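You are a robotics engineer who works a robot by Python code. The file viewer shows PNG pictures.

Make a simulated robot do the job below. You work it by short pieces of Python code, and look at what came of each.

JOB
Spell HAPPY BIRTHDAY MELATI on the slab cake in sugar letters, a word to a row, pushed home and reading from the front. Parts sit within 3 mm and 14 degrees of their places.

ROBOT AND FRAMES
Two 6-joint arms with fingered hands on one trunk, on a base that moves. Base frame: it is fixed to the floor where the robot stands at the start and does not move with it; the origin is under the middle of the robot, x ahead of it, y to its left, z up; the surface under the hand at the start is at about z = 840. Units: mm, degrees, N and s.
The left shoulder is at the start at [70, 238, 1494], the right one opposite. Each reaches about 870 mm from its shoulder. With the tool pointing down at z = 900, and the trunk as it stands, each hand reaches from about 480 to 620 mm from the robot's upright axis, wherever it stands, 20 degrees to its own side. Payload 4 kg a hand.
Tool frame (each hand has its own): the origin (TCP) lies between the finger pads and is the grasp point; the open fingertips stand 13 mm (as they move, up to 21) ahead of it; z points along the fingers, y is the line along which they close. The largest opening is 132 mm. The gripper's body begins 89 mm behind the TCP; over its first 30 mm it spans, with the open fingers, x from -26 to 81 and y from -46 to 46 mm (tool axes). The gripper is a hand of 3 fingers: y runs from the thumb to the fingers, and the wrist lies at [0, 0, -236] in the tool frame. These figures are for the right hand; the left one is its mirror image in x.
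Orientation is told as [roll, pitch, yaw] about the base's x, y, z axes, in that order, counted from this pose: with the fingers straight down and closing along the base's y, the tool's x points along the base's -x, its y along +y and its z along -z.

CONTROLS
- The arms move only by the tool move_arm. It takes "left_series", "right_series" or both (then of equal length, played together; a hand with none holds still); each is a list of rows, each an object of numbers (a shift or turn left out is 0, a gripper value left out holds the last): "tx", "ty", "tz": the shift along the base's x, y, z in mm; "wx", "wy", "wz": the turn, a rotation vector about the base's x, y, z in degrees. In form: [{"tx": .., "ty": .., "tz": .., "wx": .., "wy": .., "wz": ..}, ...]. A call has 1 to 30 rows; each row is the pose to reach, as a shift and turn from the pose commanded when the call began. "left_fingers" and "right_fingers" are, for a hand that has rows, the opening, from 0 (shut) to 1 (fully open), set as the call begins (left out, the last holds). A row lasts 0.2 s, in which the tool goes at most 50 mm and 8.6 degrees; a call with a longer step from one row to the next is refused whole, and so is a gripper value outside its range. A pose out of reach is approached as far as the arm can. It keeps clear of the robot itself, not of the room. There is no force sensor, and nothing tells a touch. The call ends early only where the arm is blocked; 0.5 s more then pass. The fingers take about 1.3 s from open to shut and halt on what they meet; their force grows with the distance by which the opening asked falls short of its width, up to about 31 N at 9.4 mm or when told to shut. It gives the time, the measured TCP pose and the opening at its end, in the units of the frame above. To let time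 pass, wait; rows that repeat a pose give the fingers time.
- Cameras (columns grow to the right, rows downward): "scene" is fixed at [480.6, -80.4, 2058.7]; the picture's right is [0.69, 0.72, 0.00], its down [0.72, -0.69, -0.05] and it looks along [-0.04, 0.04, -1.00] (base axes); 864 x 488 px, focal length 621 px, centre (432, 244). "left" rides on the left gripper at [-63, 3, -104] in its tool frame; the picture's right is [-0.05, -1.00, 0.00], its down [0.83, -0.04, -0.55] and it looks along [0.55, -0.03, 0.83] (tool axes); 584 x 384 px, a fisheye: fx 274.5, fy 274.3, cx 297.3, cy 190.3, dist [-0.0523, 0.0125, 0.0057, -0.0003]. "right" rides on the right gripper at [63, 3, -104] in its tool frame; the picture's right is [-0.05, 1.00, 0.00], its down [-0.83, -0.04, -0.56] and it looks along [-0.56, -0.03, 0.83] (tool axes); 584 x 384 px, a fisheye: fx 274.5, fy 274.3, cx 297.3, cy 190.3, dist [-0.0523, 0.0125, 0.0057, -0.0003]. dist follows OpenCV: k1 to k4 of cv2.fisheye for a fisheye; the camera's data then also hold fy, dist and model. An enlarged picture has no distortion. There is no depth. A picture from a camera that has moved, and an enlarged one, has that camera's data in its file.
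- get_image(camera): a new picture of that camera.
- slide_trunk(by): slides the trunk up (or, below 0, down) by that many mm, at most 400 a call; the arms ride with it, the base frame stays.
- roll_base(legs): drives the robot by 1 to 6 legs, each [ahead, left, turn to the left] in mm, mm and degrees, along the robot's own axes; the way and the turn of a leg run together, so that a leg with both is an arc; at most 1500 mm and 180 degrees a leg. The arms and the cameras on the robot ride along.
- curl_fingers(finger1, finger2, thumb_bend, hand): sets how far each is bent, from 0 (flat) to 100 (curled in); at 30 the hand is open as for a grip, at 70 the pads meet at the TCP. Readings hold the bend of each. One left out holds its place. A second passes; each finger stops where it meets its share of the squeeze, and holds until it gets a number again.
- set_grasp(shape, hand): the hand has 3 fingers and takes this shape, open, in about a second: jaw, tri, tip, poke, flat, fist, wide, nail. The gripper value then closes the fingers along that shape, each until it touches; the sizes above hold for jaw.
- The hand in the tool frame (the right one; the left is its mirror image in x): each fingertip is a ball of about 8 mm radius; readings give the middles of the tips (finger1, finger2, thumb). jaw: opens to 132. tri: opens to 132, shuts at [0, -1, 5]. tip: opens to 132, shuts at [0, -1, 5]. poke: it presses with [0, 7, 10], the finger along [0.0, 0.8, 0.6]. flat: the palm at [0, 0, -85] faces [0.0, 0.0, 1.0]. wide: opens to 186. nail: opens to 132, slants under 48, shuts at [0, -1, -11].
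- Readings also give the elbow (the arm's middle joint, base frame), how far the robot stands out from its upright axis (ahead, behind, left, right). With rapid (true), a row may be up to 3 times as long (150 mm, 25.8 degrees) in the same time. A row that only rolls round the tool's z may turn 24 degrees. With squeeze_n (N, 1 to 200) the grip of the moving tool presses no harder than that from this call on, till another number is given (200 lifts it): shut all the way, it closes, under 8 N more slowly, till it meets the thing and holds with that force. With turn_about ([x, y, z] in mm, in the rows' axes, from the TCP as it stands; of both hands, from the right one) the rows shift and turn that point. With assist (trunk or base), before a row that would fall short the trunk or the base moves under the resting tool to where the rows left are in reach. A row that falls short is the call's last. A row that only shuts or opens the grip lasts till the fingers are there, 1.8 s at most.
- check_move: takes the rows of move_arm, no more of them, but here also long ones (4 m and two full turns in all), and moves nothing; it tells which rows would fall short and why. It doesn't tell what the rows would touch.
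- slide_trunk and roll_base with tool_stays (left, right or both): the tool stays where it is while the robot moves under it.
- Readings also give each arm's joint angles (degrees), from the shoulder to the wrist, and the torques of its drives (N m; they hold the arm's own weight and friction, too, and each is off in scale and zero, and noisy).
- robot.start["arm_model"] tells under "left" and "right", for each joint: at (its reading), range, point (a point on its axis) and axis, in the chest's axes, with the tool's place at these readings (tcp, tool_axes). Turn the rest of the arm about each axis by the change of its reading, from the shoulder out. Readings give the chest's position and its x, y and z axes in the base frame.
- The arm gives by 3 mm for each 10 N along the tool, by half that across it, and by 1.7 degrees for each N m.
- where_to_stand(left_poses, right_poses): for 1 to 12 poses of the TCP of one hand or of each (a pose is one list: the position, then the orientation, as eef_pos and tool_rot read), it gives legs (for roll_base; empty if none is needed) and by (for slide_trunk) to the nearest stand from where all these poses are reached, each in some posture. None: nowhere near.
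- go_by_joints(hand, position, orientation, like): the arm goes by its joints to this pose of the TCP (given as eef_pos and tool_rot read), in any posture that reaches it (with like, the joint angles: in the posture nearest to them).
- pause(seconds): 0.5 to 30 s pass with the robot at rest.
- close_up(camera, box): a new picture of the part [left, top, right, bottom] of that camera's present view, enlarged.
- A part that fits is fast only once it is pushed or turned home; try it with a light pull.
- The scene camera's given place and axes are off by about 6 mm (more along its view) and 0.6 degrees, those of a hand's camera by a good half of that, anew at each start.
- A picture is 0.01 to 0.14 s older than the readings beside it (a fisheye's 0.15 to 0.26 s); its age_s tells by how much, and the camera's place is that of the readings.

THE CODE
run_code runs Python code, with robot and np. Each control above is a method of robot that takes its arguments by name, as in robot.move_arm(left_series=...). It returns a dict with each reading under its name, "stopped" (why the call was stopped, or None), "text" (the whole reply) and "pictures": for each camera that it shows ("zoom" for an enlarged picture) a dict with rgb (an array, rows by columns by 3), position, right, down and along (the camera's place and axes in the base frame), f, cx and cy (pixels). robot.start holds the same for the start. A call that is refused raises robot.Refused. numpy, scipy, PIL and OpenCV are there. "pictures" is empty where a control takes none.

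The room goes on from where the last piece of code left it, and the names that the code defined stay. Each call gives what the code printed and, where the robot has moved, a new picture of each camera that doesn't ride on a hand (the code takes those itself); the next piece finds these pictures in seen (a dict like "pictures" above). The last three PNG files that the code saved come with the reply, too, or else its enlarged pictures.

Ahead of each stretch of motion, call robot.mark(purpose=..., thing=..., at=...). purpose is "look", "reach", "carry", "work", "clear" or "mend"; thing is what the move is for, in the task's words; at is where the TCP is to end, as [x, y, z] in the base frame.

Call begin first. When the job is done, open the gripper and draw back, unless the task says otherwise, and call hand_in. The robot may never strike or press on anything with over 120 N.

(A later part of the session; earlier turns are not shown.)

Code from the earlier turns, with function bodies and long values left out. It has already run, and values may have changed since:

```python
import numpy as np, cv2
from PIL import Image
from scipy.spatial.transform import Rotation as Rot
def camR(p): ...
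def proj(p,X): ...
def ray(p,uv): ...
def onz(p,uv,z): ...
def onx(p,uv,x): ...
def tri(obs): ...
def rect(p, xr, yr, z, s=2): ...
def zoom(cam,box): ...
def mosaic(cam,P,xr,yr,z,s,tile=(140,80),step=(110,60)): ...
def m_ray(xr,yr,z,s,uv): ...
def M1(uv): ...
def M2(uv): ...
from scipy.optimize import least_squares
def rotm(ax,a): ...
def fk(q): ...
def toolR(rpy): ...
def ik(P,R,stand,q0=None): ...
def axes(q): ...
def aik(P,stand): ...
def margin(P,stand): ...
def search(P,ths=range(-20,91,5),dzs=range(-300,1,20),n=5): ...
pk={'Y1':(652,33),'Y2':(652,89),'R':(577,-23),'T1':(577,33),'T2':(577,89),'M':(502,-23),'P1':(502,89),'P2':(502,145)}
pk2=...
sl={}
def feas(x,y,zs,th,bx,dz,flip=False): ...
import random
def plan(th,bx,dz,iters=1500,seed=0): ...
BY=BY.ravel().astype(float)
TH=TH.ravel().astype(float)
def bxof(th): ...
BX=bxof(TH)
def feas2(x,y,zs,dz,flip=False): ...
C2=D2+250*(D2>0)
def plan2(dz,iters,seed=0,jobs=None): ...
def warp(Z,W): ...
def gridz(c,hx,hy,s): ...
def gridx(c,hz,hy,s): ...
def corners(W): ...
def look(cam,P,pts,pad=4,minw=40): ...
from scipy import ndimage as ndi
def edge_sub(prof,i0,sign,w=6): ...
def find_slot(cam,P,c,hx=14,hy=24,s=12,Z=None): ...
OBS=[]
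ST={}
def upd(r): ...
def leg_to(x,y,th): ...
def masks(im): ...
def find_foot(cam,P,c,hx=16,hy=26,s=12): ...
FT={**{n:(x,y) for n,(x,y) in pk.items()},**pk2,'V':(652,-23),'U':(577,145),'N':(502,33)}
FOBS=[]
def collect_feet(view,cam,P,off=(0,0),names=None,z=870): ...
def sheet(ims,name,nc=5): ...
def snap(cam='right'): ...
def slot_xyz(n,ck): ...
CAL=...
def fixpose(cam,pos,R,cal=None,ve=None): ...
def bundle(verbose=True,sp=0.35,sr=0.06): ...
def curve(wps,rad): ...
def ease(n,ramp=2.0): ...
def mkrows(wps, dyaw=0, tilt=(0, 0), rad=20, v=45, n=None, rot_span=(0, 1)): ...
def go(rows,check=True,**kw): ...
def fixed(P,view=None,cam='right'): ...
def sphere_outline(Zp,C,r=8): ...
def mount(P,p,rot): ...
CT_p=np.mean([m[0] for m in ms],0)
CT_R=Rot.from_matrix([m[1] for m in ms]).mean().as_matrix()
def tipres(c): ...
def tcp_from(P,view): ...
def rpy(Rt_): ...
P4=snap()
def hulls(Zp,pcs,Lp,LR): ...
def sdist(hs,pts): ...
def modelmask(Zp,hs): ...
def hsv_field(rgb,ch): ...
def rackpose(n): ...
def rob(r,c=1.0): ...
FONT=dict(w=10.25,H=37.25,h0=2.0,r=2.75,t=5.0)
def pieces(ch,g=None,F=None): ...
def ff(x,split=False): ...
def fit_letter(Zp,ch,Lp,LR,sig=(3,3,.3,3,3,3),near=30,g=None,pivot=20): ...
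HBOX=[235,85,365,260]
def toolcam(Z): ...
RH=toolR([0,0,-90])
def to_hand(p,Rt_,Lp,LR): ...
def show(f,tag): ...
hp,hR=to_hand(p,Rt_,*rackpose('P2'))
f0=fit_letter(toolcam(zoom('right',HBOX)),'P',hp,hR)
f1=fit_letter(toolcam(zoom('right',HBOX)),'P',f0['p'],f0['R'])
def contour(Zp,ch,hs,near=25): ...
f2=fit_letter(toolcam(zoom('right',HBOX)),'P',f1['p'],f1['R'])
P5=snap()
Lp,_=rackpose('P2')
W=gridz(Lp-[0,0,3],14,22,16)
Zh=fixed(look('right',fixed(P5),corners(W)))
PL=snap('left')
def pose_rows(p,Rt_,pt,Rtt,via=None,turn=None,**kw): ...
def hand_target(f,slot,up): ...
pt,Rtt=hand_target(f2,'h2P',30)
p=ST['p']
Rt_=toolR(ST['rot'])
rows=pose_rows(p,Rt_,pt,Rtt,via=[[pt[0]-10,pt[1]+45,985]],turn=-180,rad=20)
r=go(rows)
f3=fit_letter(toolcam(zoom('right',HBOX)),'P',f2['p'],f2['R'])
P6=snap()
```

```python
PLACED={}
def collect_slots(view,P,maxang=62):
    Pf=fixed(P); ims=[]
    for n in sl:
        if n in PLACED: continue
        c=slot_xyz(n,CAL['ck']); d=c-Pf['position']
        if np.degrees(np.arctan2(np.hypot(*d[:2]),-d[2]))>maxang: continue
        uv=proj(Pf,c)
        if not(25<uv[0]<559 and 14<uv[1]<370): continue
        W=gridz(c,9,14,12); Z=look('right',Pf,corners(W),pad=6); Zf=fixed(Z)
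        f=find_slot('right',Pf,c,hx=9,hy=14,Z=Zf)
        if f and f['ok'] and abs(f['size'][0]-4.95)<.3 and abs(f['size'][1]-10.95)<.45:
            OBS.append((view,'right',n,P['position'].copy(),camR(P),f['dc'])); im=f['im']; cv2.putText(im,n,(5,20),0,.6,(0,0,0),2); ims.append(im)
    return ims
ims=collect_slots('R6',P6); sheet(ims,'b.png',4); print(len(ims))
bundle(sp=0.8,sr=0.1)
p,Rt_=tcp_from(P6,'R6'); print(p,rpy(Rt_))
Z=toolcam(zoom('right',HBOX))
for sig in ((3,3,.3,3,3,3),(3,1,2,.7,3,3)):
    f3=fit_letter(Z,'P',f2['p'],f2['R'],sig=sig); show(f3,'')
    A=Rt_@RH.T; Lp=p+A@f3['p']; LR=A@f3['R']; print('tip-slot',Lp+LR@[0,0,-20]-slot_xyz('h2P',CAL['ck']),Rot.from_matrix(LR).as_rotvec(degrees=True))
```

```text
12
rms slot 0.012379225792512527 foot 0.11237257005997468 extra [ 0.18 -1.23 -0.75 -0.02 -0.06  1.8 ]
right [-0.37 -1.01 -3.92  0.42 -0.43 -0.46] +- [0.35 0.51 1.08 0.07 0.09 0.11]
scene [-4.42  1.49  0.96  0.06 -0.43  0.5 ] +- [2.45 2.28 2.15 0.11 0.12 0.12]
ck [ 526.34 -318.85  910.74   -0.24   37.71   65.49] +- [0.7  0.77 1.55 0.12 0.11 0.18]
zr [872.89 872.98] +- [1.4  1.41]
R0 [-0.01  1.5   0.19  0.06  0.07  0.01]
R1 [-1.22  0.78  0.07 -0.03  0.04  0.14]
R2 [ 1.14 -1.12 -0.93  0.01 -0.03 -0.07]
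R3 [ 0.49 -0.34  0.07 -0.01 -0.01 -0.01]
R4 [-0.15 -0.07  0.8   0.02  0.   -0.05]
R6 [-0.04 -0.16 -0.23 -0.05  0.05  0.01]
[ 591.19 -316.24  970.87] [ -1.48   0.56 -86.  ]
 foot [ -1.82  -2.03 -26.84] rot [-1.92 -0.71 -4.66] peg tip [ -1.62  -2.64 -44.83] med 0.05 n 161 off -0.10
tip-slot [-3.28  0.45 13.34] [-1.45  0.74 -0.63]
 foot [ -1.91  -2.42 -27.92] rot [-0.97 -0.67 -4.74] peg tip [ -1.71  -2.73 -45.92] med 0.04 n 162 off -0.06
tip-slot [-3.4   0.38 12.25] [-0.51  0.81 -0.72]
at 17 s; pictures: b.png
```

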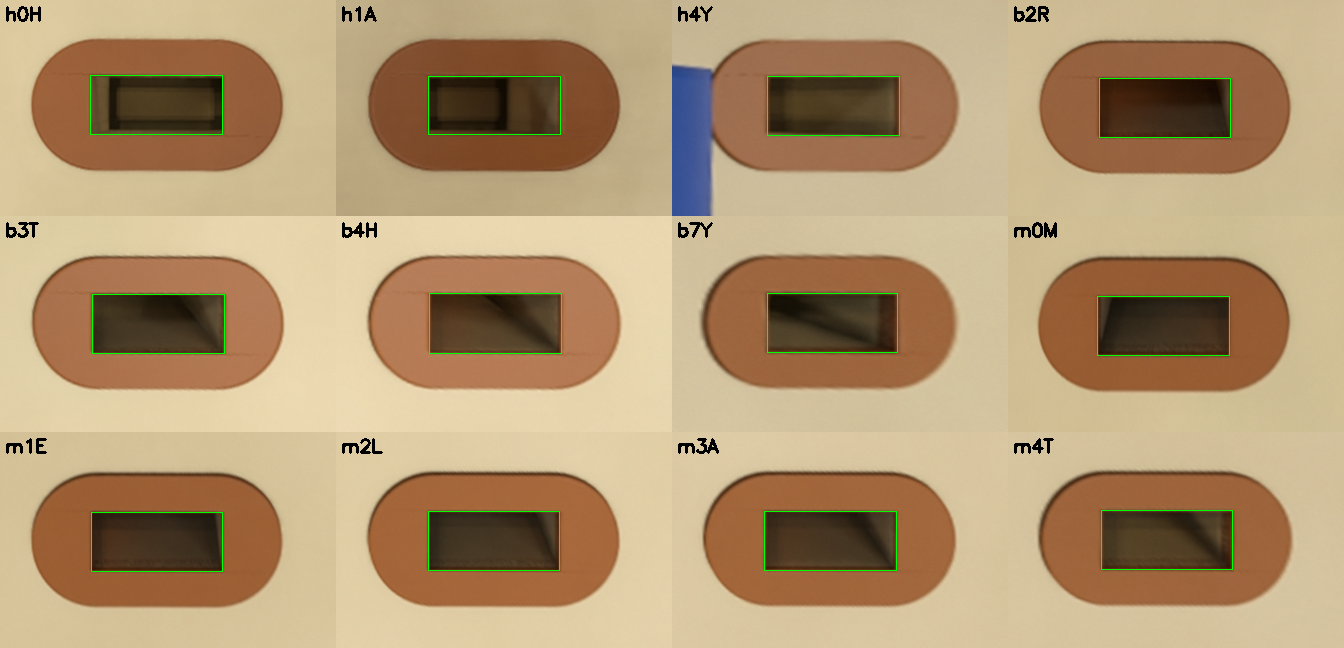

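```python
VN=[6]
def localize(view):
    ob=[o for o in OBS if o[0]==view]; fo=[o for o in FOBS if o[0]==view]
    def f(x):
        a=[]
        for v,cam,n,pos,R,dc in ob:
            pos,R=fixpose(cam,pos,R,None,x); d=R@dc; X=slot_xyz(n,CAL['ck']); a+=list(rob((pos+d*(X[2]-pos[2])/d[2]-X)[:2]/0.05,2))
        for v,cam,n,pos,R,dc,ax,sg in fo:
            pos,R=fixpose(cam,pos,R,None,x); d=R@dc; z=CAL['zr'][int(n in pk2)]; X=pos+d*(z-pos[2])/d[2]
            a.append(rob((X[ax]-CAL['ft'][n][ax]-sg*(5.5,14)[ax])/0.25,2))
        return np.r_[a,x/[.9,.9,.9,.1,.1,.1]]
    s=least_squares(f,np.zeros(6)); CAL['views'][view]=s.x; return len(ob),len(fo),np.abs(s.fun[:-6]).mean() if len(s.fun)>6 else 0
def cake_measure(f,ch,slot,sig=(3,1,2,.7,3,3),save=True):
    VN[0]+=1; view=f'R{VN[0]:03d}'; P=snap(); collect_slots(view,P); q=localize(view)
    p,Rt_=tcp_from(P,view); g=fit_letter(toolcam(zoom('right',HBOX)),ch,f['p'],f['R'],sig=sig); show(g,'in hand')
    A=Rt_@RH.T; Lp=p+A@g['p']; LR=A@g['R']; s0=slot_xyz(slot,CAL['ck'])
    print('loc',q,'tcp',p,rpy(Rt_),'| foot-slot',Lp+LR@[0,0,-3]-s0,'tip-slot',Lp+LR@[0,0,-23]-s0,'rot',Rot.from_matrix(rotm([0,0,1],-CAL['ck'][3])@LR).as_rotvec(degrees=True))
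    if save: Image.fromarray(g['im']).save('a.png')
    return g,p,Rt_
pt,Rtt=hand_target(f3,'h2P',24)
rows=pose_rows(p,Rt_,pt,Rtt,v=5,n=2); print(rows)
robot.mark(purpose='carry',thing='letter P',at=pt.tolist())
r=go(rows); print(r['right_fingertips'],r['right_joint torques'])
f4,p,Rt_=cake_measure(f3,'P','h2P')
```

```text
[{'tx': 1.3514411542003586, 'ty': -0.3914607655183886, 'tz': -2.597167146932577, 'wx': 0.25281837203031443, 'wy': -0.4061341325525639, 'wz': 0.23727812832053555}, {'tx': 2.702882308400717, 'ty': -0.7829215310367772, 'tz': -5.194334293865154, 'wx': 0.5039548148389242, 'wy': -0.813315265469824, 'wz': 0.4745479855667654}]
t 17.6 stop None tcp [593.5, -317.6, 965.8] [-0.3, 1.5, -85.5] w 4.2 q [6.8, 58.2, 0.0, 59.2, 60.3, -81.0, -6.1] base [-35.2, 121.9, 24.6] chest z 1434.7
[[11.8, 9.0, 3.0], [-12.0, 7.7, 4.1], [0.5, -8.7, 3.2]] [6.45, 10.29, -0.63, 2.31, -0.07, -0.19, -0.04]
in hand foot [ -2.3   -2.31 -28.31] rot [-0.8  -0.73 -4.45] peg tip [ -2.09  -2.57 -46.31] med 0.05 n 162 off -0.06
loc (12, 0, np.float64(0.22574974315097548)) tcp [ 593.34 -315.47  966.06] [ -0.6    1.53 -85.52] | foot-slot [-0.96  1.95 23.99] tip-slot [-0.94  2.19  3.99] rot [ 0.7  -0.04  0.27]
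at 18 s; pictures: scene, a.png
```

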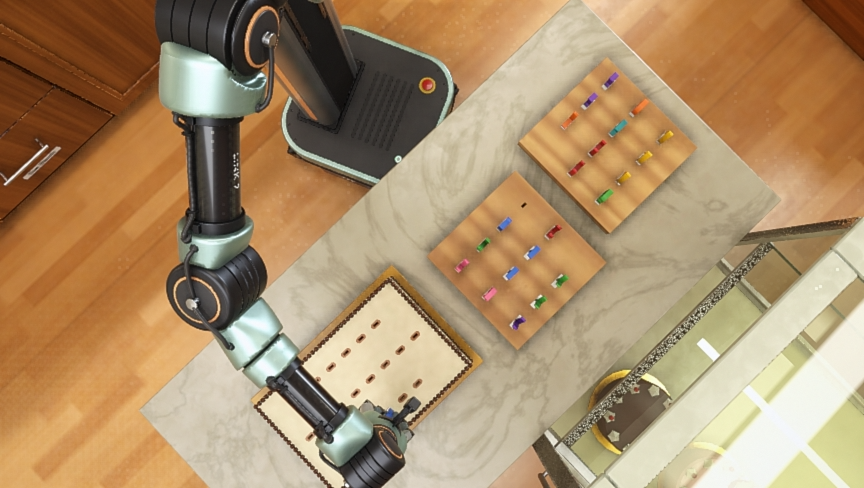

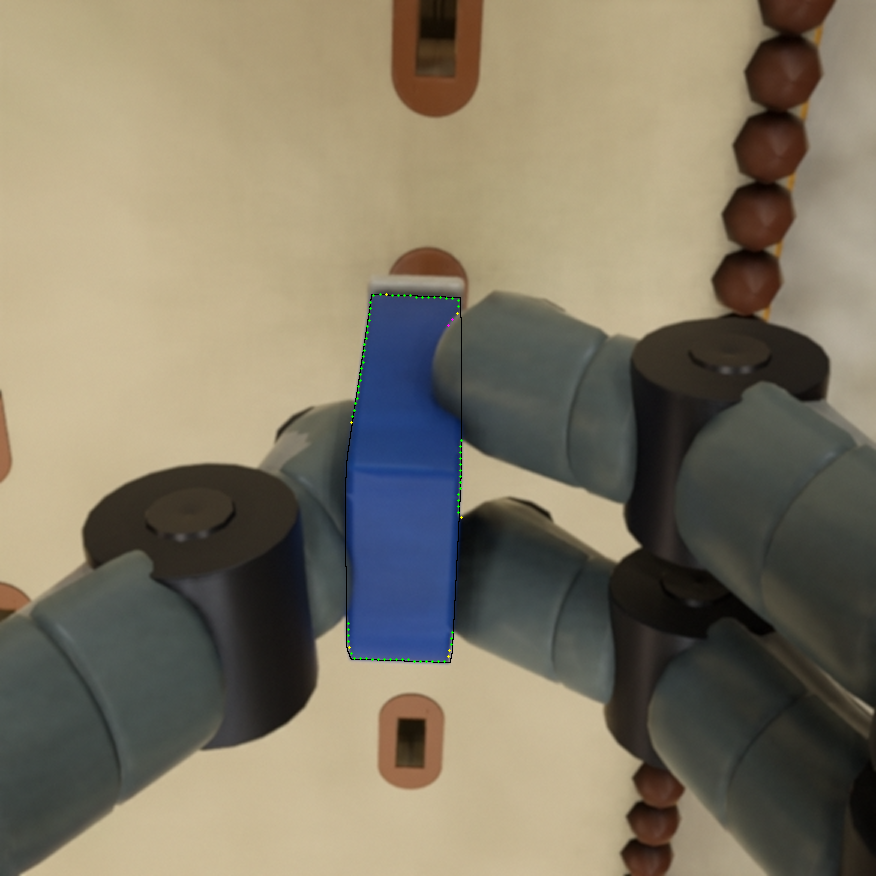

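```python
p_prev=p.copy(); R_prev=Rt_.copy()
r=go([dict(tx=1.1,ty=-2.1,tz=-1.0),dict(tx=1.1,ty=-2.1,tz=-2.0)]); print(r['right_fingertips'],r['right_joint torques'])
f5,p,Rt_=cake_measure(f4,'P','h2P'); print('moved',p-p_prev,Rot.from_matrix(Rt_@R_prev.T).as_rotvec(degrees=True))
```

```text
t 18.2 stop None tcp [594.2, -320.1, 964.5] [-0.3, 1.5, -85.5] w 4.2 q [7.4, 57.9, 0.0, 58.3, 59.9, -80.9, -6.7] base [-35.2, 121.9, 24.6] chest z 1434.7
[[11.8, 9.0, 3.0], [-12.0, 7.7, 4.1], [0.5, -8.7, 3.2]] [6.21, 10.21, -0.54, 2.52, -0.1, -0.06, 0.02]
in hand foot [ -2.34  -2.4  -28.48] rot [-0.73 -0.72 -4.48] peg tip [ -2.12  -2.64 -46.48] med 0.05 n 162 off -0.05
loc (12, 0, np.float64(0.19189546807658434)) tcp [ 594.61 -317.98  964.89] [ -0.51   1.51 -85.53] | foot-slot [ 0.32 -0.65 22.64] tip-slot [ 0.36 -0.38  2.65] rot [ 0.76 -0.12  0.24]
moved [ 1.26 -2.51 -1.17] [-0.01 -0.08 -0.01]
at 18 s; pictures: scene, a.png
```

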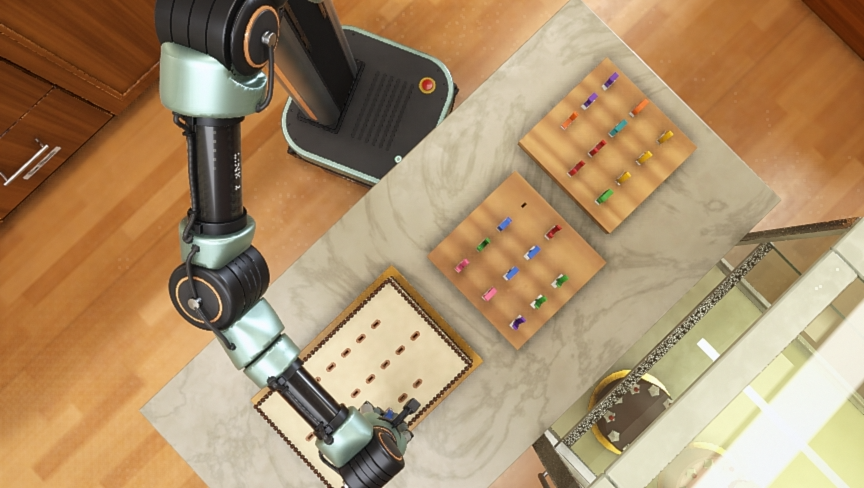

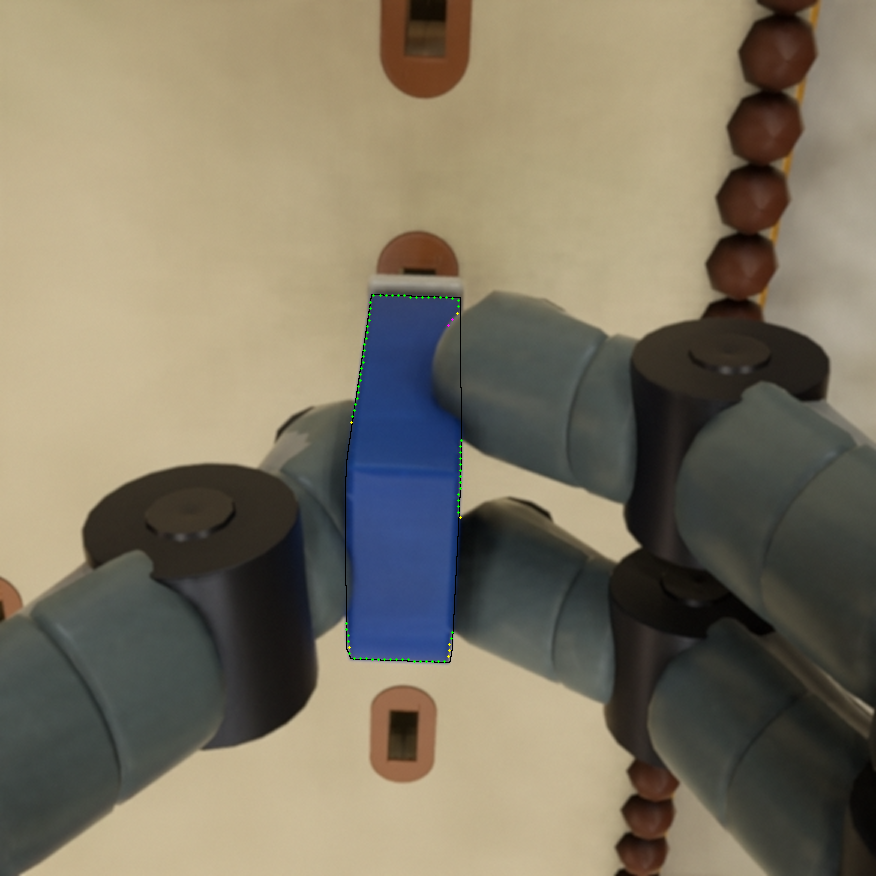

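```python
p_prev=p.copy(); R_prev=Rt_.copy()
robot.mark(purpose='work',thing='letter P',at=(p-[0,0,25]).tolist())
r=go([dict(tx=-0.25,ty=0.3,tz=-z) for z in (2,5,8,11)]); print(r['right_fingertips'],r['right_joint torques'])
f6,p,Rt_=cake_measure(f4,'P','h2P'); print('moved',p-p_prev,Rot.from_matrix(Rt_@R_prev.T).as_rotvec(degrees=True))
```

```text
t 19.4 stop None tcp [595.4, -318.5, 952.6] [-0.3, 1.5, -85.5] w 4.2 q [8.7, 56.3, 0.0, 56.0, 58.2, -80.2, -8.1] base [-35.2, 121.9, 24.6] chest z 1434.7
[[11.8, 9.0, 3.0], [-11.7, 6.9, 3.6], [0.5, -8.7, 3.2]] [5.53, 10.08, -0.6, 2.29, -0.1, 0.02, -0.04]
in hand foot [ -2.37  -2.38 -28.47] rot [-0.75 -0.68 -4.48] peg tip [ -2.16  -2.62 -46.46] med 0.05 n 162 off -0.05
loc (13, 0, np.float64(0.209472967194217)) tcp [ 594.95 -318.01  953.88] [ -0.54   1.55 -85.53] | foot-slot [ 0.61 -0.65 11.65] tip-slot [ 0.63 -0.38 -8.35] rot [ 0.78 -0.04  0.24]
moved [  0.34  -0.03 -11.01] [0.04 0.04 0.01]
at 19 s; pictures: scene, a.png
```

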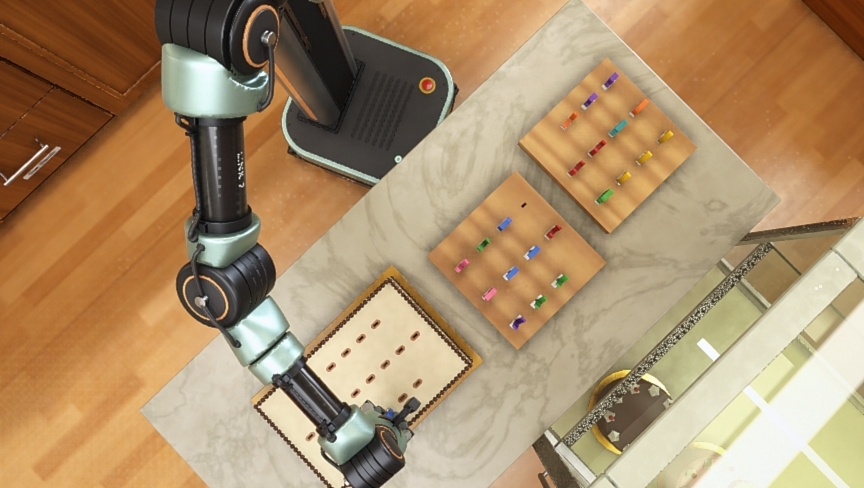

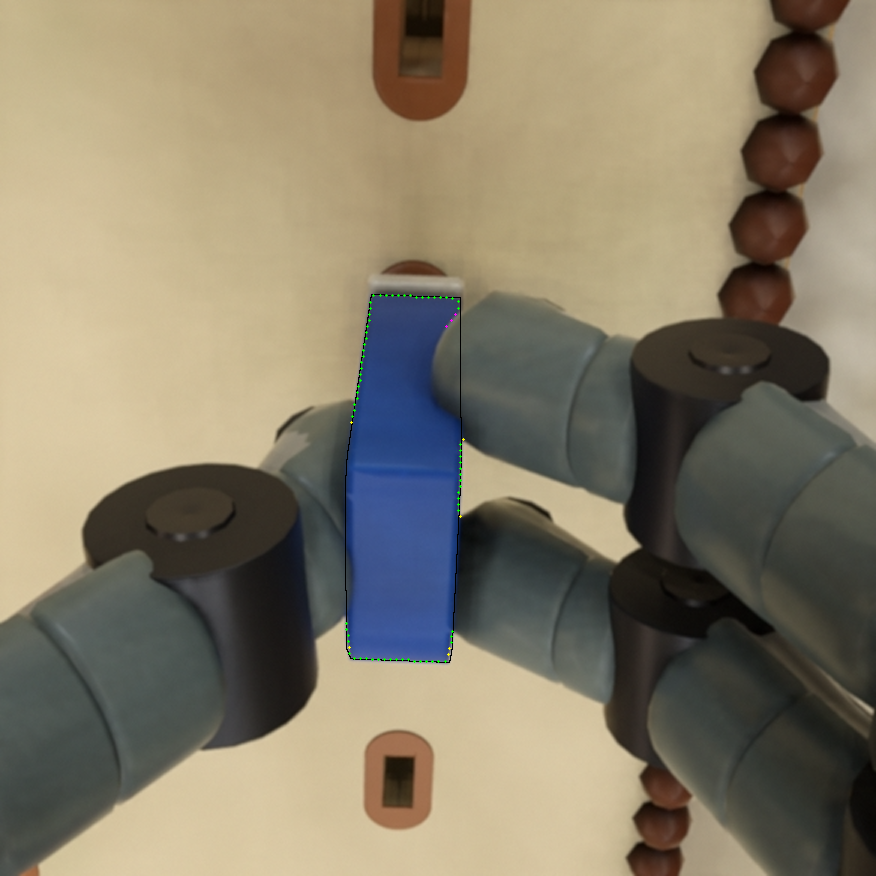

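```python
p_prev=p.copy(); R_prev=Rt_.copy()
r=go([dict(tx=-0.6,ty=0.5,tz=-z) for z in (2,5,8,11,13.7)]); print(r['right_fingertips'],r['right_joint torques'])
f7,p,Rt_=cake_measure(f4,'P','h2P',sig=(3,1,3,.7,3,3)); print('moved',p-p_prev,Rot.from_matrix(Rt_@R_prev.T).as_rotvec(degrees=True))
```

```text
t 20.8 stop None tcp [596.3, -317.5, 940.5] [-0.4, 1.4, -85.5] w 4.4 q [9.7, 54.7, 0.0, 54.0, 56.5, -79.1, -9.2] base [-35.2, 121.9, 24.6] chest z 1434.9
[[11.8, 9.0, 3.0], [-11.7, 6.9, 3.6], [0.5, -8.7, 3.2]] [5.55, 8.58, -0.49, 1.84, -0.03, -0.17, -0.03]
in hand foot [ -2.37  -2.88 -28.66] rot [-0.99 -0.85 -4.48] peg tip [ -2.12  -3.2  -46.65] med 0.07 n 168 off -0.04
loc (13, 0, np.float64(0.17868716362974107)) tcp [ 593.88 -316.64  941.42] [ -0.46   1.42 -85.5 ] | foot-slot [-0.36  0.14 -1.02] tip-slot [ -0.25   0.3  -21.02] rot [ 0.43 -0.31  0.27]
moved [ -1.07   1.36 -12.46] [-0.12 -0.09  0.03]
at 21 s; pictures: scene, a.png
```

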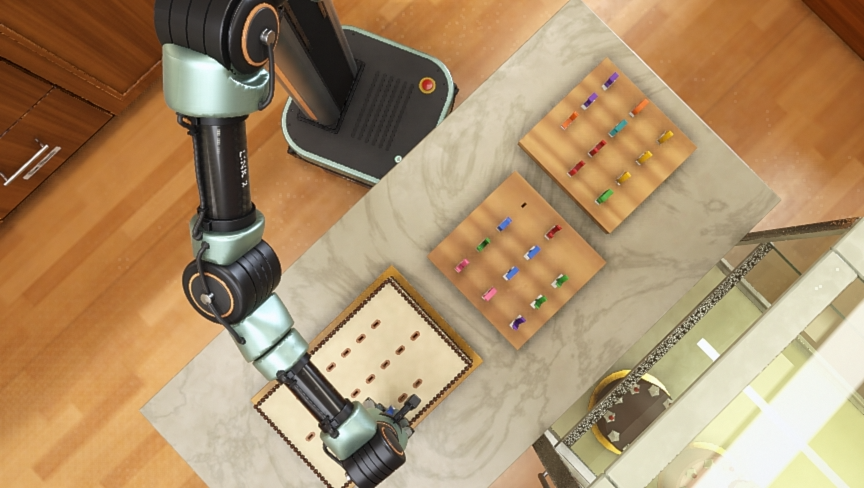

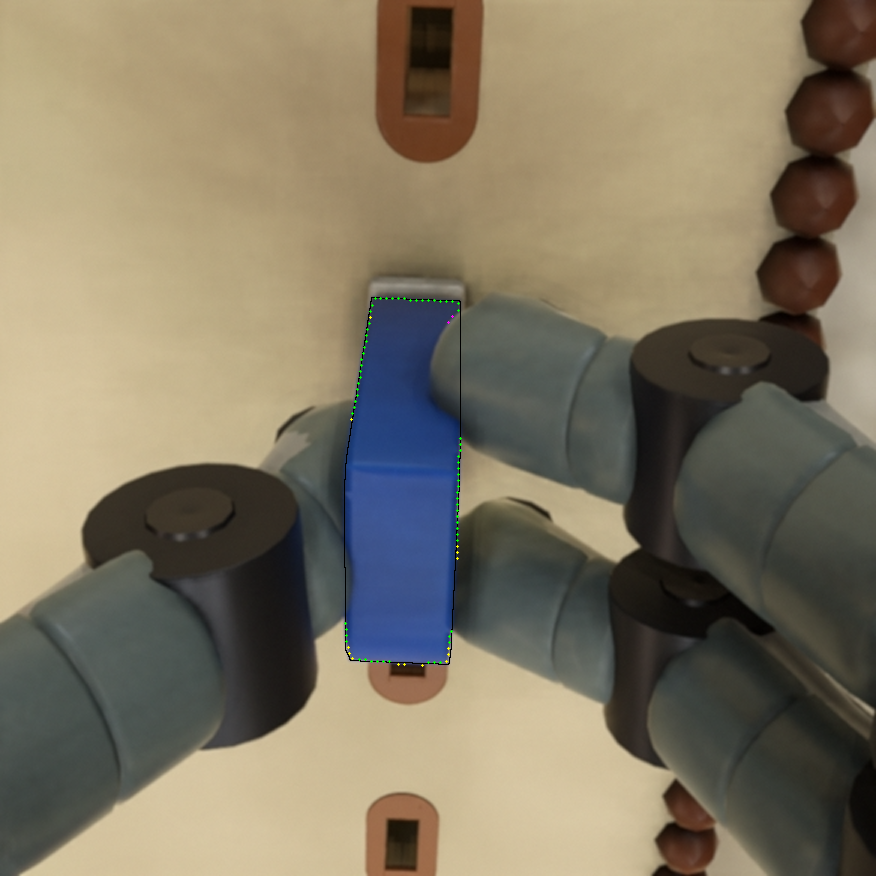

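```python
p_prev=p.copy(); R_prev=Rt_.copy()
r=go([dict(tx=0,ty=0,tz=-z) for z in (1.5,3)]); print(r['right_fingertips'],r['right_joint torques'])
f8,p,Rt_=cake_measure(f4,'P','h2P',sig=(3,1,3,.7,3,3)); print('moved',p-p_prev,Rot.from_matrix(Rt_@R_prev.T).as_rotvec(degrees=True))
```

```text
t 21.5 stop None tcp [596.5, -317.5, 940.3] [-0.5, 1.3, -85.4] w 4.6 q [10.3, 54.4, 0.0, 53.3, 56.0, -79.2, -9.6] base [-35.2, 121.9, 24.6] chest z 1435.0
[[11.8, 9.0, 3.0], [-11.7, 6.9, 3.6], [0.5, -8.7, 3.2]] [4.7, 7.59, -0.67, 1.11, -0.13, 0.5, -0.07]
in hand foot [ -2.48  -2.79 -28.56] rot [-0.98 -0.61 -4.5 ] peg tip [ -2.3   -3.1  -46.56] med 0.06 n 160 off -0.04
loc (13, 0, np.float64(0.25053399035098506)) tcp [ 594.11 -316.71  941.3 ] [ -0.49   1.36 -85.44] | foot-slot [-0.26  0.12 -1.03] tip-slot [ -0.24   0.25 -21.03] rot [ 0.37 -0.06  0.31]
moved [ 0.23 -0.06 -0.11] [-0.07  0.02  0.06]
at 22 s; pictures: scene, a.png
```

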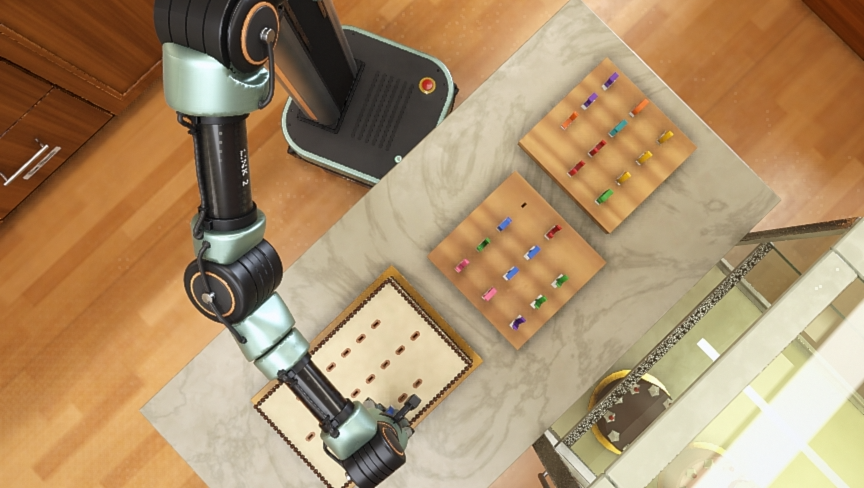

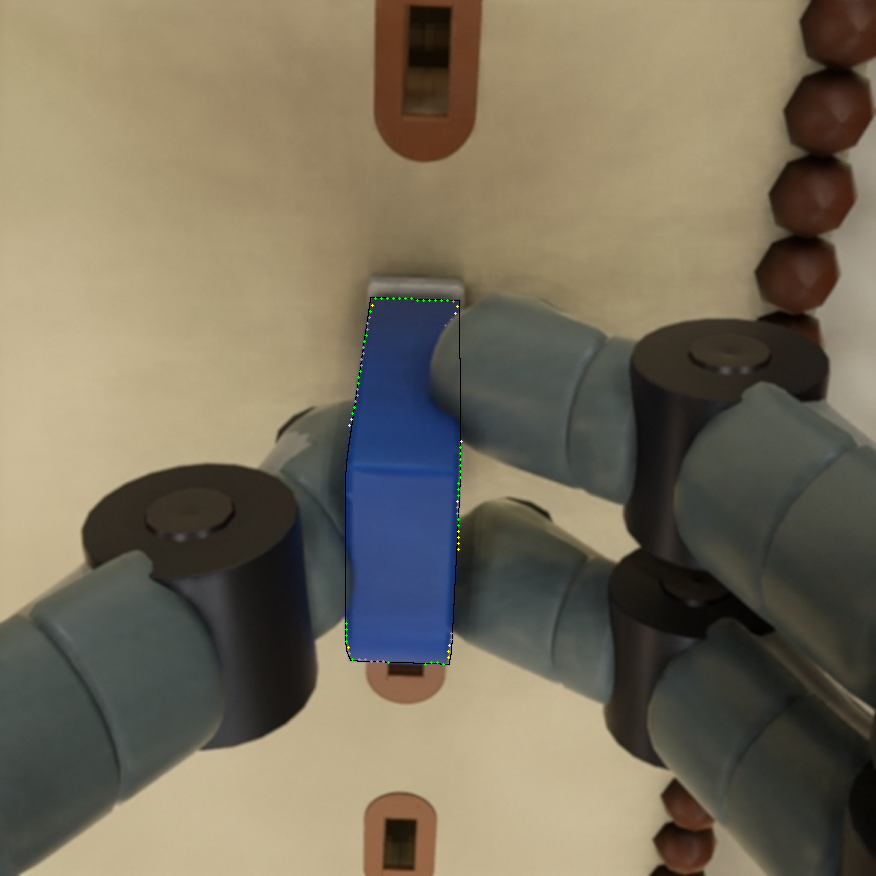

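```python
p_prev=p.copy(); R_prev=Rt_.copy()
r=go([dict(tx=0,ty=0,tz=z) for z in (3,5.6)]); print(r['right_fingertips'],r['right_joint torques'])
f9,p,Rt_=cake_measure(f4,'P','h2P',sig=(3,1,3,.7,3,3)); print('moved',p-p_prev,Rot.from_matrix(Rt_@R_prev.T).as_rotvec(degrees=True))
```

```text
t 22.2 stop None tcp [595.9, -318.1, 942.5] [-0.7, 1.6, -85.6] w 4.5 q [9.7, 54.8, 0.0, 54.1, 56.6, -79.4, -9.1] base [-35.2, 121.9, 24.6] chest z 1434.4
[[11.3, 7.5, 3.9], [-11.7, 6.9, 3.6], [0.5, -8.7, 3.2]] [5.85, 10.32, -0.58, 3.04, 0.1, -0.03, 0.01]
in hand foot [ -2.61  -2.67 -28.68] rot [-0.9  -0.49 -4.37] peg tip [ -2.47  -2.96 -46.68] med 0.06 n 164 off -0.05
loc (13, 0, np.float64(0.22180144954389555)) tcp [ 594.39 -316.79  941.61] [ -0.58   1.43 -85.49] | foot-slot [-0.2   0.19 -0.83] tip-slot [ -0.26   0.36 -20.83] rot [0.5  0.17 0.39]
moved [ 0.27 -0.08  0.31] [ 0.06  0.1  -0.05]
at 22 s; pictures: scene, a.png
```

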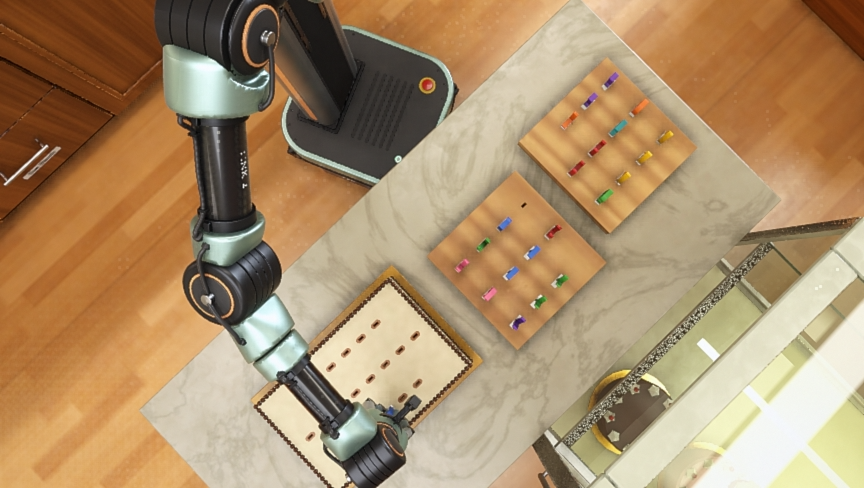

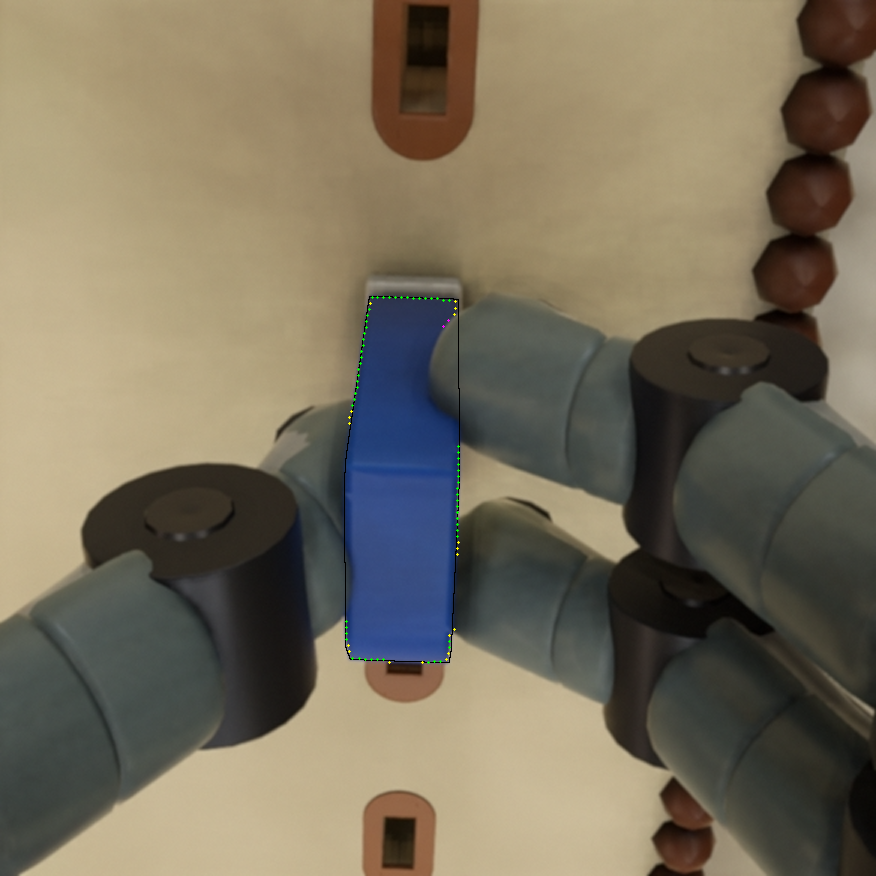

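```python
p_prev=p.copy(); R_prev=Rt_.copy()
r=go([dict(tx=0,ty=0,tz=1.5)]); print(r['right_fingertips'],r['right_joint torques'])
f10,p,Rt_=cake_measure(f4,'P','h2P',sig=(3,1,3,.7,3,3)); print('moved',p-p_prev,Rot.from_matrix(Rt_@R_prev.T).as_rotvec(degrees=True))
```

```text
t 22.7 stop None tcp [594.5, -318.6, 942.9] [-0.5, 1.4, -85.5] w 4.3 q [9.4, 55.0, 0.0, 54.6, 56.9, -79.4, -8.8] base [-35.2, 121.9, 24.6] chest z 1434.6
[[11.3, 7.5, 3.9], [-11.7, 6.9, 3.6], [0.5, -8.7, 3.2]] [6.01, 10.55, -0.61, 3.06, 0.17, -0.2, 0.04]
in hand foot [ -2.62  -2.55 -28.51] rot [-0.87 -0.52 -4.12] peg tip [ -2.46  -2.83 -46.51] med 0.08 n 174 off -0.04
loc (13, 0, np.float64(0.22330634590139495)) tcp [ 594.59 -316.91  942.43] [ -0.53   1.48 -85.51] | foot-slot [0.03 0.22 0.15] tip-slot [ -0.     0.43 -19.85] rot [0.59 0.09 0.62]
moved [ 0.21 -0.12  0.81] [ 0.06 -0.05 -0.02]
at 23 s; pictures: scene, a.png
```

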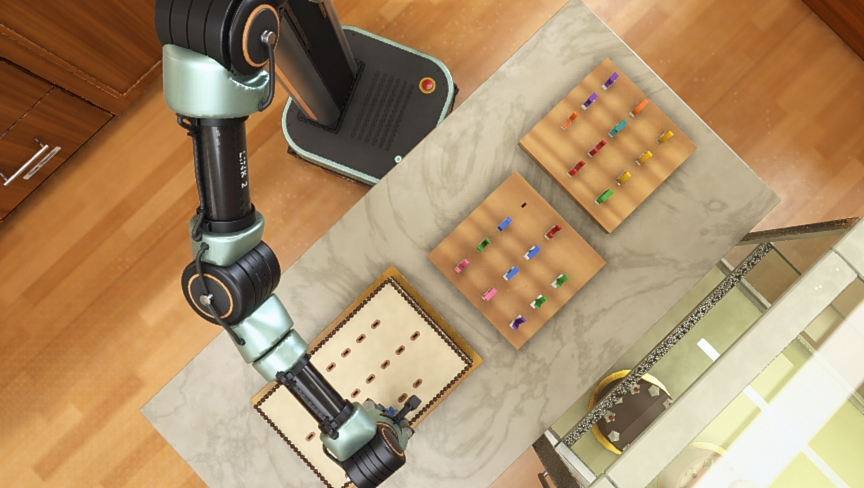

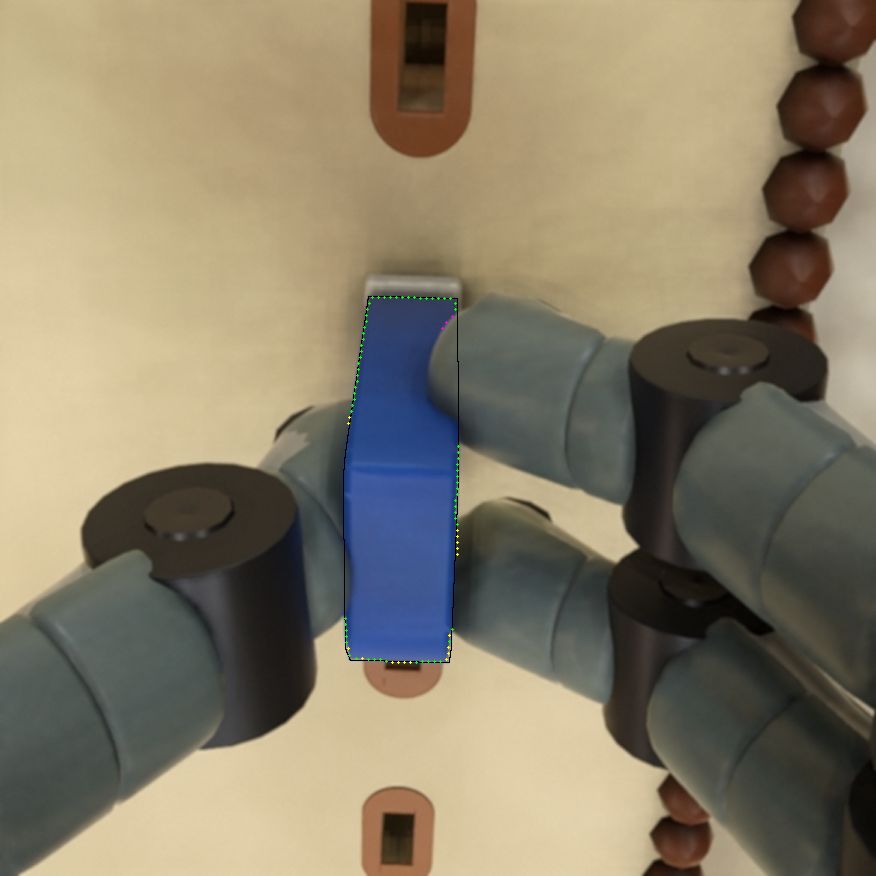

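```python
p_prev=p.copy(); R_prev=Rt_.copy()
r=go([dict(tx=0,ty=0,tz=-z) for z in (3,6,9.5)]); print(r['right_fingertips'],r['right_joint torques'])
f11,p,Rt_=cake_measure(f4,'P','h2P',sig=(3,1,3,.7,3,3)); print('moved',p-p_prev,Rot.from_matrix(Rt_@R_prev.T).as_rotvec(degrees=True))
```

```text
t 23.6 stop None tcp [593.7, -319.1, 939.9] [-0.4, 1.2, -85.4] w 5.0 q [10.5, 54.2, 0.0, 53.0, 55.8, -79.1, -9.8] base [-35.2, 121.9, 24.6] chest z 1434.7
[[11.9, 8.9, 4.2], [-11.7, 6.9, 3.6], [0.5, -8.7, 3.2]] [3.71, 6.84, -0.59, 0.61, -0.13, 0.24, -0.04]
in hand foot [ -2.51  -2.79 -28.43] rot [-0.96 -0.54 -4.45] peg tip [ -2.35  -3.1  -46.43] med 0.06 n 165 off -0.04
loc (13, 0, np.float64(0.23174089717994295)) tcp [ 594.04 -316.66  941.23] [ -0.38   1.31 -85.42] | foot-slot [-0.31  0.14 -0.98] tip-slot [ -0.28   0.25 -20.98] rot [ 0.33 -0.09  0.38]
moved [-0.56  0.25 -1.2 ] [-0.17 -0.16  0.08]
at 24 s; pictures: scene, a.png
```

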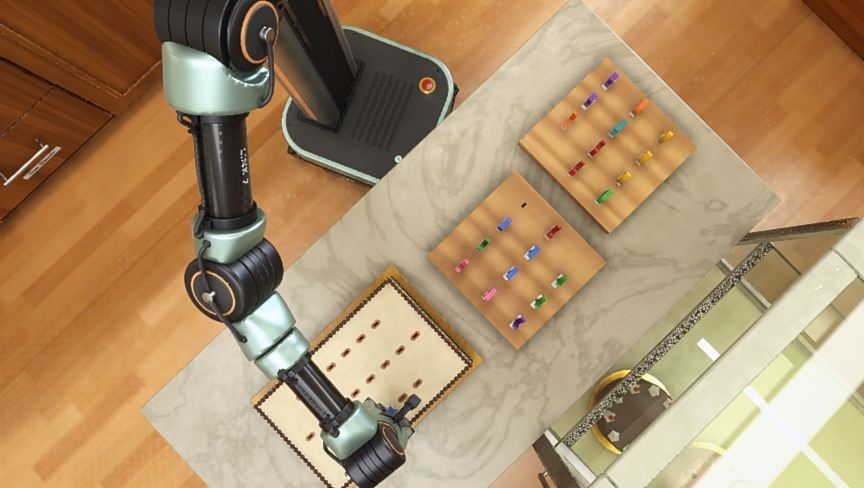

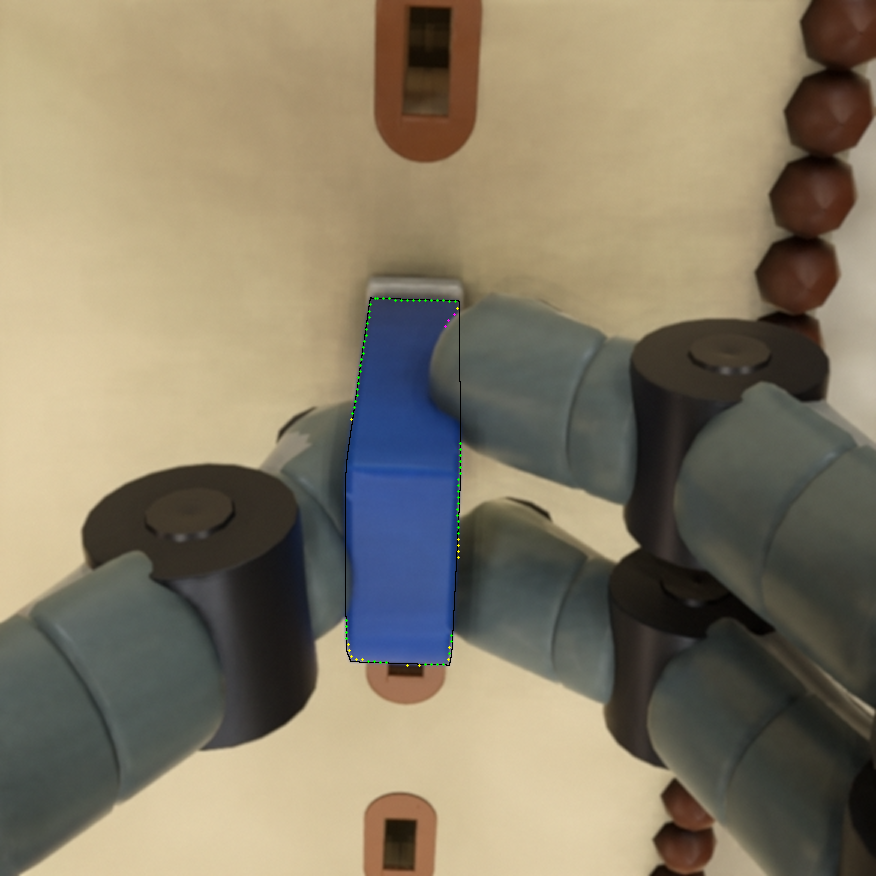

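```python
PLACED['h2P']='P2'; GONE={'P2'}
for n,(x,y) in dict(A1=(587.3,415.0),A2=(587.3,359.3),A3=(587.3,303.6),E=(512.9,359.3),H1=(512.9,303.6),L=(438.4,303.8)).items():
    CAL['ft'][n]=np.array([x,y])
for n in FT: FT[n]=tuple(CAL['ft'][n])
GH=dict(P=20,R=20,Y=31.5,T=37.5,M=17,H=20,A=12,B=20,D=33,E=20,L=7,I=37.5)
def feas3(x,y,zs,dz,BXs,flip=False):
    ok=np.ones(len(BY),bool)
    for z in zs:
        k=aik(np.tile([x,y,z],(len(BY),1)),(BXs,BY,TH,dz))
        ok&=(k['d']<624)&(k['sa']<0.93)&(k['sa']>-0.33)&(k['wp']<112.5)&(k['pit']>-55)
        if flip: ok&=k['az']>13
    return ok
def plan3(dz,iters,seed=0,start=(120,25),first=None):
    BXs=BX-5; F={}
    for n in list(pk)+list(pk2):
        if n in GONE: continue
        zg=873+GH[n[0]]+4.5; F[n]=feas3(*CAL['ft'][n],(zg,max(zg+32,945)),dz,BXs,n in pk)
    for n in sl:
        if n in PLACED: continue
        zg=914+GH[n[-1]]+4.5; F[n]=feas3(*slot_xyz(n,CAL['ck'])[:2],(zg,zg+70),dz,BXs)
    F={n:np.flatnonzero(v) for n,v in F.items()}
    bad=[n for n in F if not len(F[n])]
    if bad: return 1e9,bad,None
    pool={}
    for n in list(pk)+list(pk2):
        if n not in GONE: pool.setdefault(n[0],[]).append(n)
    jobs=[[pool[s[-1]].pop(),s] for s in sl if s not in PLACED]; N=len(jobs); cache={}
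    F['start']=np.array([np.argmin(np.hypot(BY-start[0],6*(TH-start[1])))])
    def cost(jobs,back=False):
        prev='start'; c=np.zeros(1); bp=[]; seq=[n for j in jobs for n in j]
        for n in seq:
            if (prev,n) not in cache: cache[prev,n]=C2[np.ix_(F[prev],F[n])]
            M=c[:,None]+cache[prev,n]; c=M.min(0); prev=n
            if back: bp.append(M.argmin(0))
        if not back: return c.min()
        i=c.argmin(); out=[]
        for b,n in zip(bp[::-1],seq[::-1]): out.append((int(BY[F[n][i]]),int(TH[F[n][i]]))); i=b[i]
        return out[::-1]
    rnd=random.Random(seed); cur=cost(jobs)
    for it in range(iters):
        J=[list(j) for j in jobs]; a,b=rnd.sample(range(N),2)
        if J[a][0][0]==J[b][0][0] and rnd.random()<.7: J[a][0],J[b][0]=J[b][0],J[a][0]
        else: J.insert(b,J.pop(a))
        c=cost(J)
        if c<=cur+100*(1-it/iters)*rnd.random(): jobs,cur=J,c
    return cur,jobs,cost(jobs,True)
best=min((plan3(-57,5000,s) for s in range(4)),key=lambda t:t[0]); c,J,B=best; print(c)
for i,j in enumerate(J): print(j,B[2*i],B[2*i+1])
```

```text
4306.118589871007
['D', 'b5D'] (180, 30) (140, 15)
['Y2', 'b7Y'] (140, 15) (140, 15)
['T1', 'b3T'] (140, 15) (140, 15)
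['E', 'm1E'] (380, 10) (380, 10)
['L', 'm2L'] (380, 10) (340, 10)
['B', 'b0B'] (340, 10) (340, 10)
['I1', 'b1I'] (400, 20) (380, 15)
['A1', 'm3A'] (380, 15) (300, 10)
['A3', 'h1A'] (300, 10) (220, 15)
['H2', 'b4H'] (220, 15) (220, 15)
['H1', 'h0H'] (260, 25) (260, 25)
['A2', 'b6A'] (260, 25) (100, 15)
['R', 'b2R'] (100, 15) (100, 15)
['Y1', 'h4Y'] (100, 15) (100, 15)
['P1', 'h3P'] (100, 15) (100, 15)
['M', 'm0M'] (100, 15) (100, 15)
['I2', 'm5I'] (160, 35) (100, 5)
['T2', 'm4T'] (100, 5) (100, 5)
at 24 s; pictures: none, as the robot has not moved
```

```python
def flow(p,Rt_,pt,Rtt,via=(),turn=None,rad=18,v=46,v0=14,v1=12,rot_from=0,rot_to=0,pre=(),acc=5.0):
    D=Rtt@Rt_.T; dy=np.degrees(np.arctan2(D[1,0]-D[0,1],D[0,0]+D[1,1]))
    if turn is not None: dy=dy+360*round((turn-dy)/360)
    tl=Rot.from_matrix(D@rotm([0,0,1],-dy)).as_rotvec(degrees=True)
    start=np.array(pre[-1],float) if len(pre) else np.zeros(3)
    pts,s=curve([start]+[np.array(w)-p for w in via]+[np.array(pt)-p],rad); L=s[-1]
    ss=np.linspace(0,L,600); w=np.clip((ss-rot_from)/max(L-rot_from-rot_to,1e-6),0,1)
    vv=np.minimum(v,np.minimum(np.sqrt(v0**2/4+2*acc*ss),np.sqrt(v1**2/4+2*acc*(L-ss))))
    dt=np.maximum(np.diff(ss)/vv[1:],np.abs(dy)*np.diff(w)/8.3); t=np.r_[0,np.cumsum(dt)]; n=int(np.ceil(t[-1]))
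    rows=[dict(tx=float(q[0]),ty=float(q[1]),tz=float(q[2])) for q in pre]; path=[]
    for k in range(1,n+1):
        si=np.interp(k*t[-1]/n,t,ss); wi=np.interp(si,ss,w); q=[np.interp(si,s,pts[:,j]) for j in range(3)]
        rv=(Rot.from_rotvec(np.radians([tl[0]*wi,tl[1]*wi,0]))*Rot.from_rotvec([0,0,np.radians(dy*wi)])).as_rotvec(degrees=True)
        rows.append(dict(tx=float(q[0]),ty=float(q[1]),tz=float(q[2]),wx=float(rv[0]),wy=float(rv[1]),wz=float(rv[2])))
    return rows
def clearance(p,rows,below,rad,skip=()):
    # least height of a cylinder hanging under the TCP over letters that it passes
    Q=p+np.array([[0,0,0]]+[[r['tx'],r['ty'],r['tz']] for r in rows]); Q=np.vstack([np.linspace(a,b,8) for a,b in zip(Q[:-1],Q[1:])]); out=(999,None)
    obst=[(n,*CAL['ft'][n],914) for n in FT if n not in GONE]+[(n,*slot_xyz(n,CAL['ck'])[:2],955) for n in PLACED]
    for n,x,y,top in obst:
        if n in skip: continue
        d=np.hypot(np.maximum(abs(Q[:,0]-x)-5,0),np.maximum(abs(Q[:,1]-y)-13,0)); m=d<rad
        if m.any(): out=min(out,(round((Q[m,2]-below-top).min(),1),n))
    return out
def grasp_pose(n,h=None,du=0):
    flip=n in pk; x,y=CAL['ft'][n]; sg=-1 if flip else 1; h=GH[n[0]] if h is None else h
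    return np.array([x+sg*(-1.0),y-sg*du,CAL['zr'][0]+h+4.5]),toolR([0,0,90 if flip else -90])
pt,Rtt=grasp_pose('Y1'); pt[2]=945
pc=p-[0,0,6.5]   # commanded pose lies under the pressed one
rows=flow(pc,Rt_,pt,Rtt,via=[[p[0],p[1],990],[pt[0]-5,pt[1]-60,975]],turn=180,pre=[(0,0,6),(0,0,7)],rot_from=36,rot_to=5,acc=8); print(len(rows),clearance(pc,rows[5:],14,50))
robot.mark(purpose='reach',thing='letter Y',at=pt.tolist())
print(robot.check_move(right_series=rows)['text'])
```

```text
27 (np.float64(-34.3), 'h2P')
every row is in reach
right fingertips at the last pose, as now bent (base frame): [[636.0, 8.0, 940.0], [638.0, 32.0, 940.0], [653.0, 20.0, 941.0]]
at 24 s; pictures: scene
```

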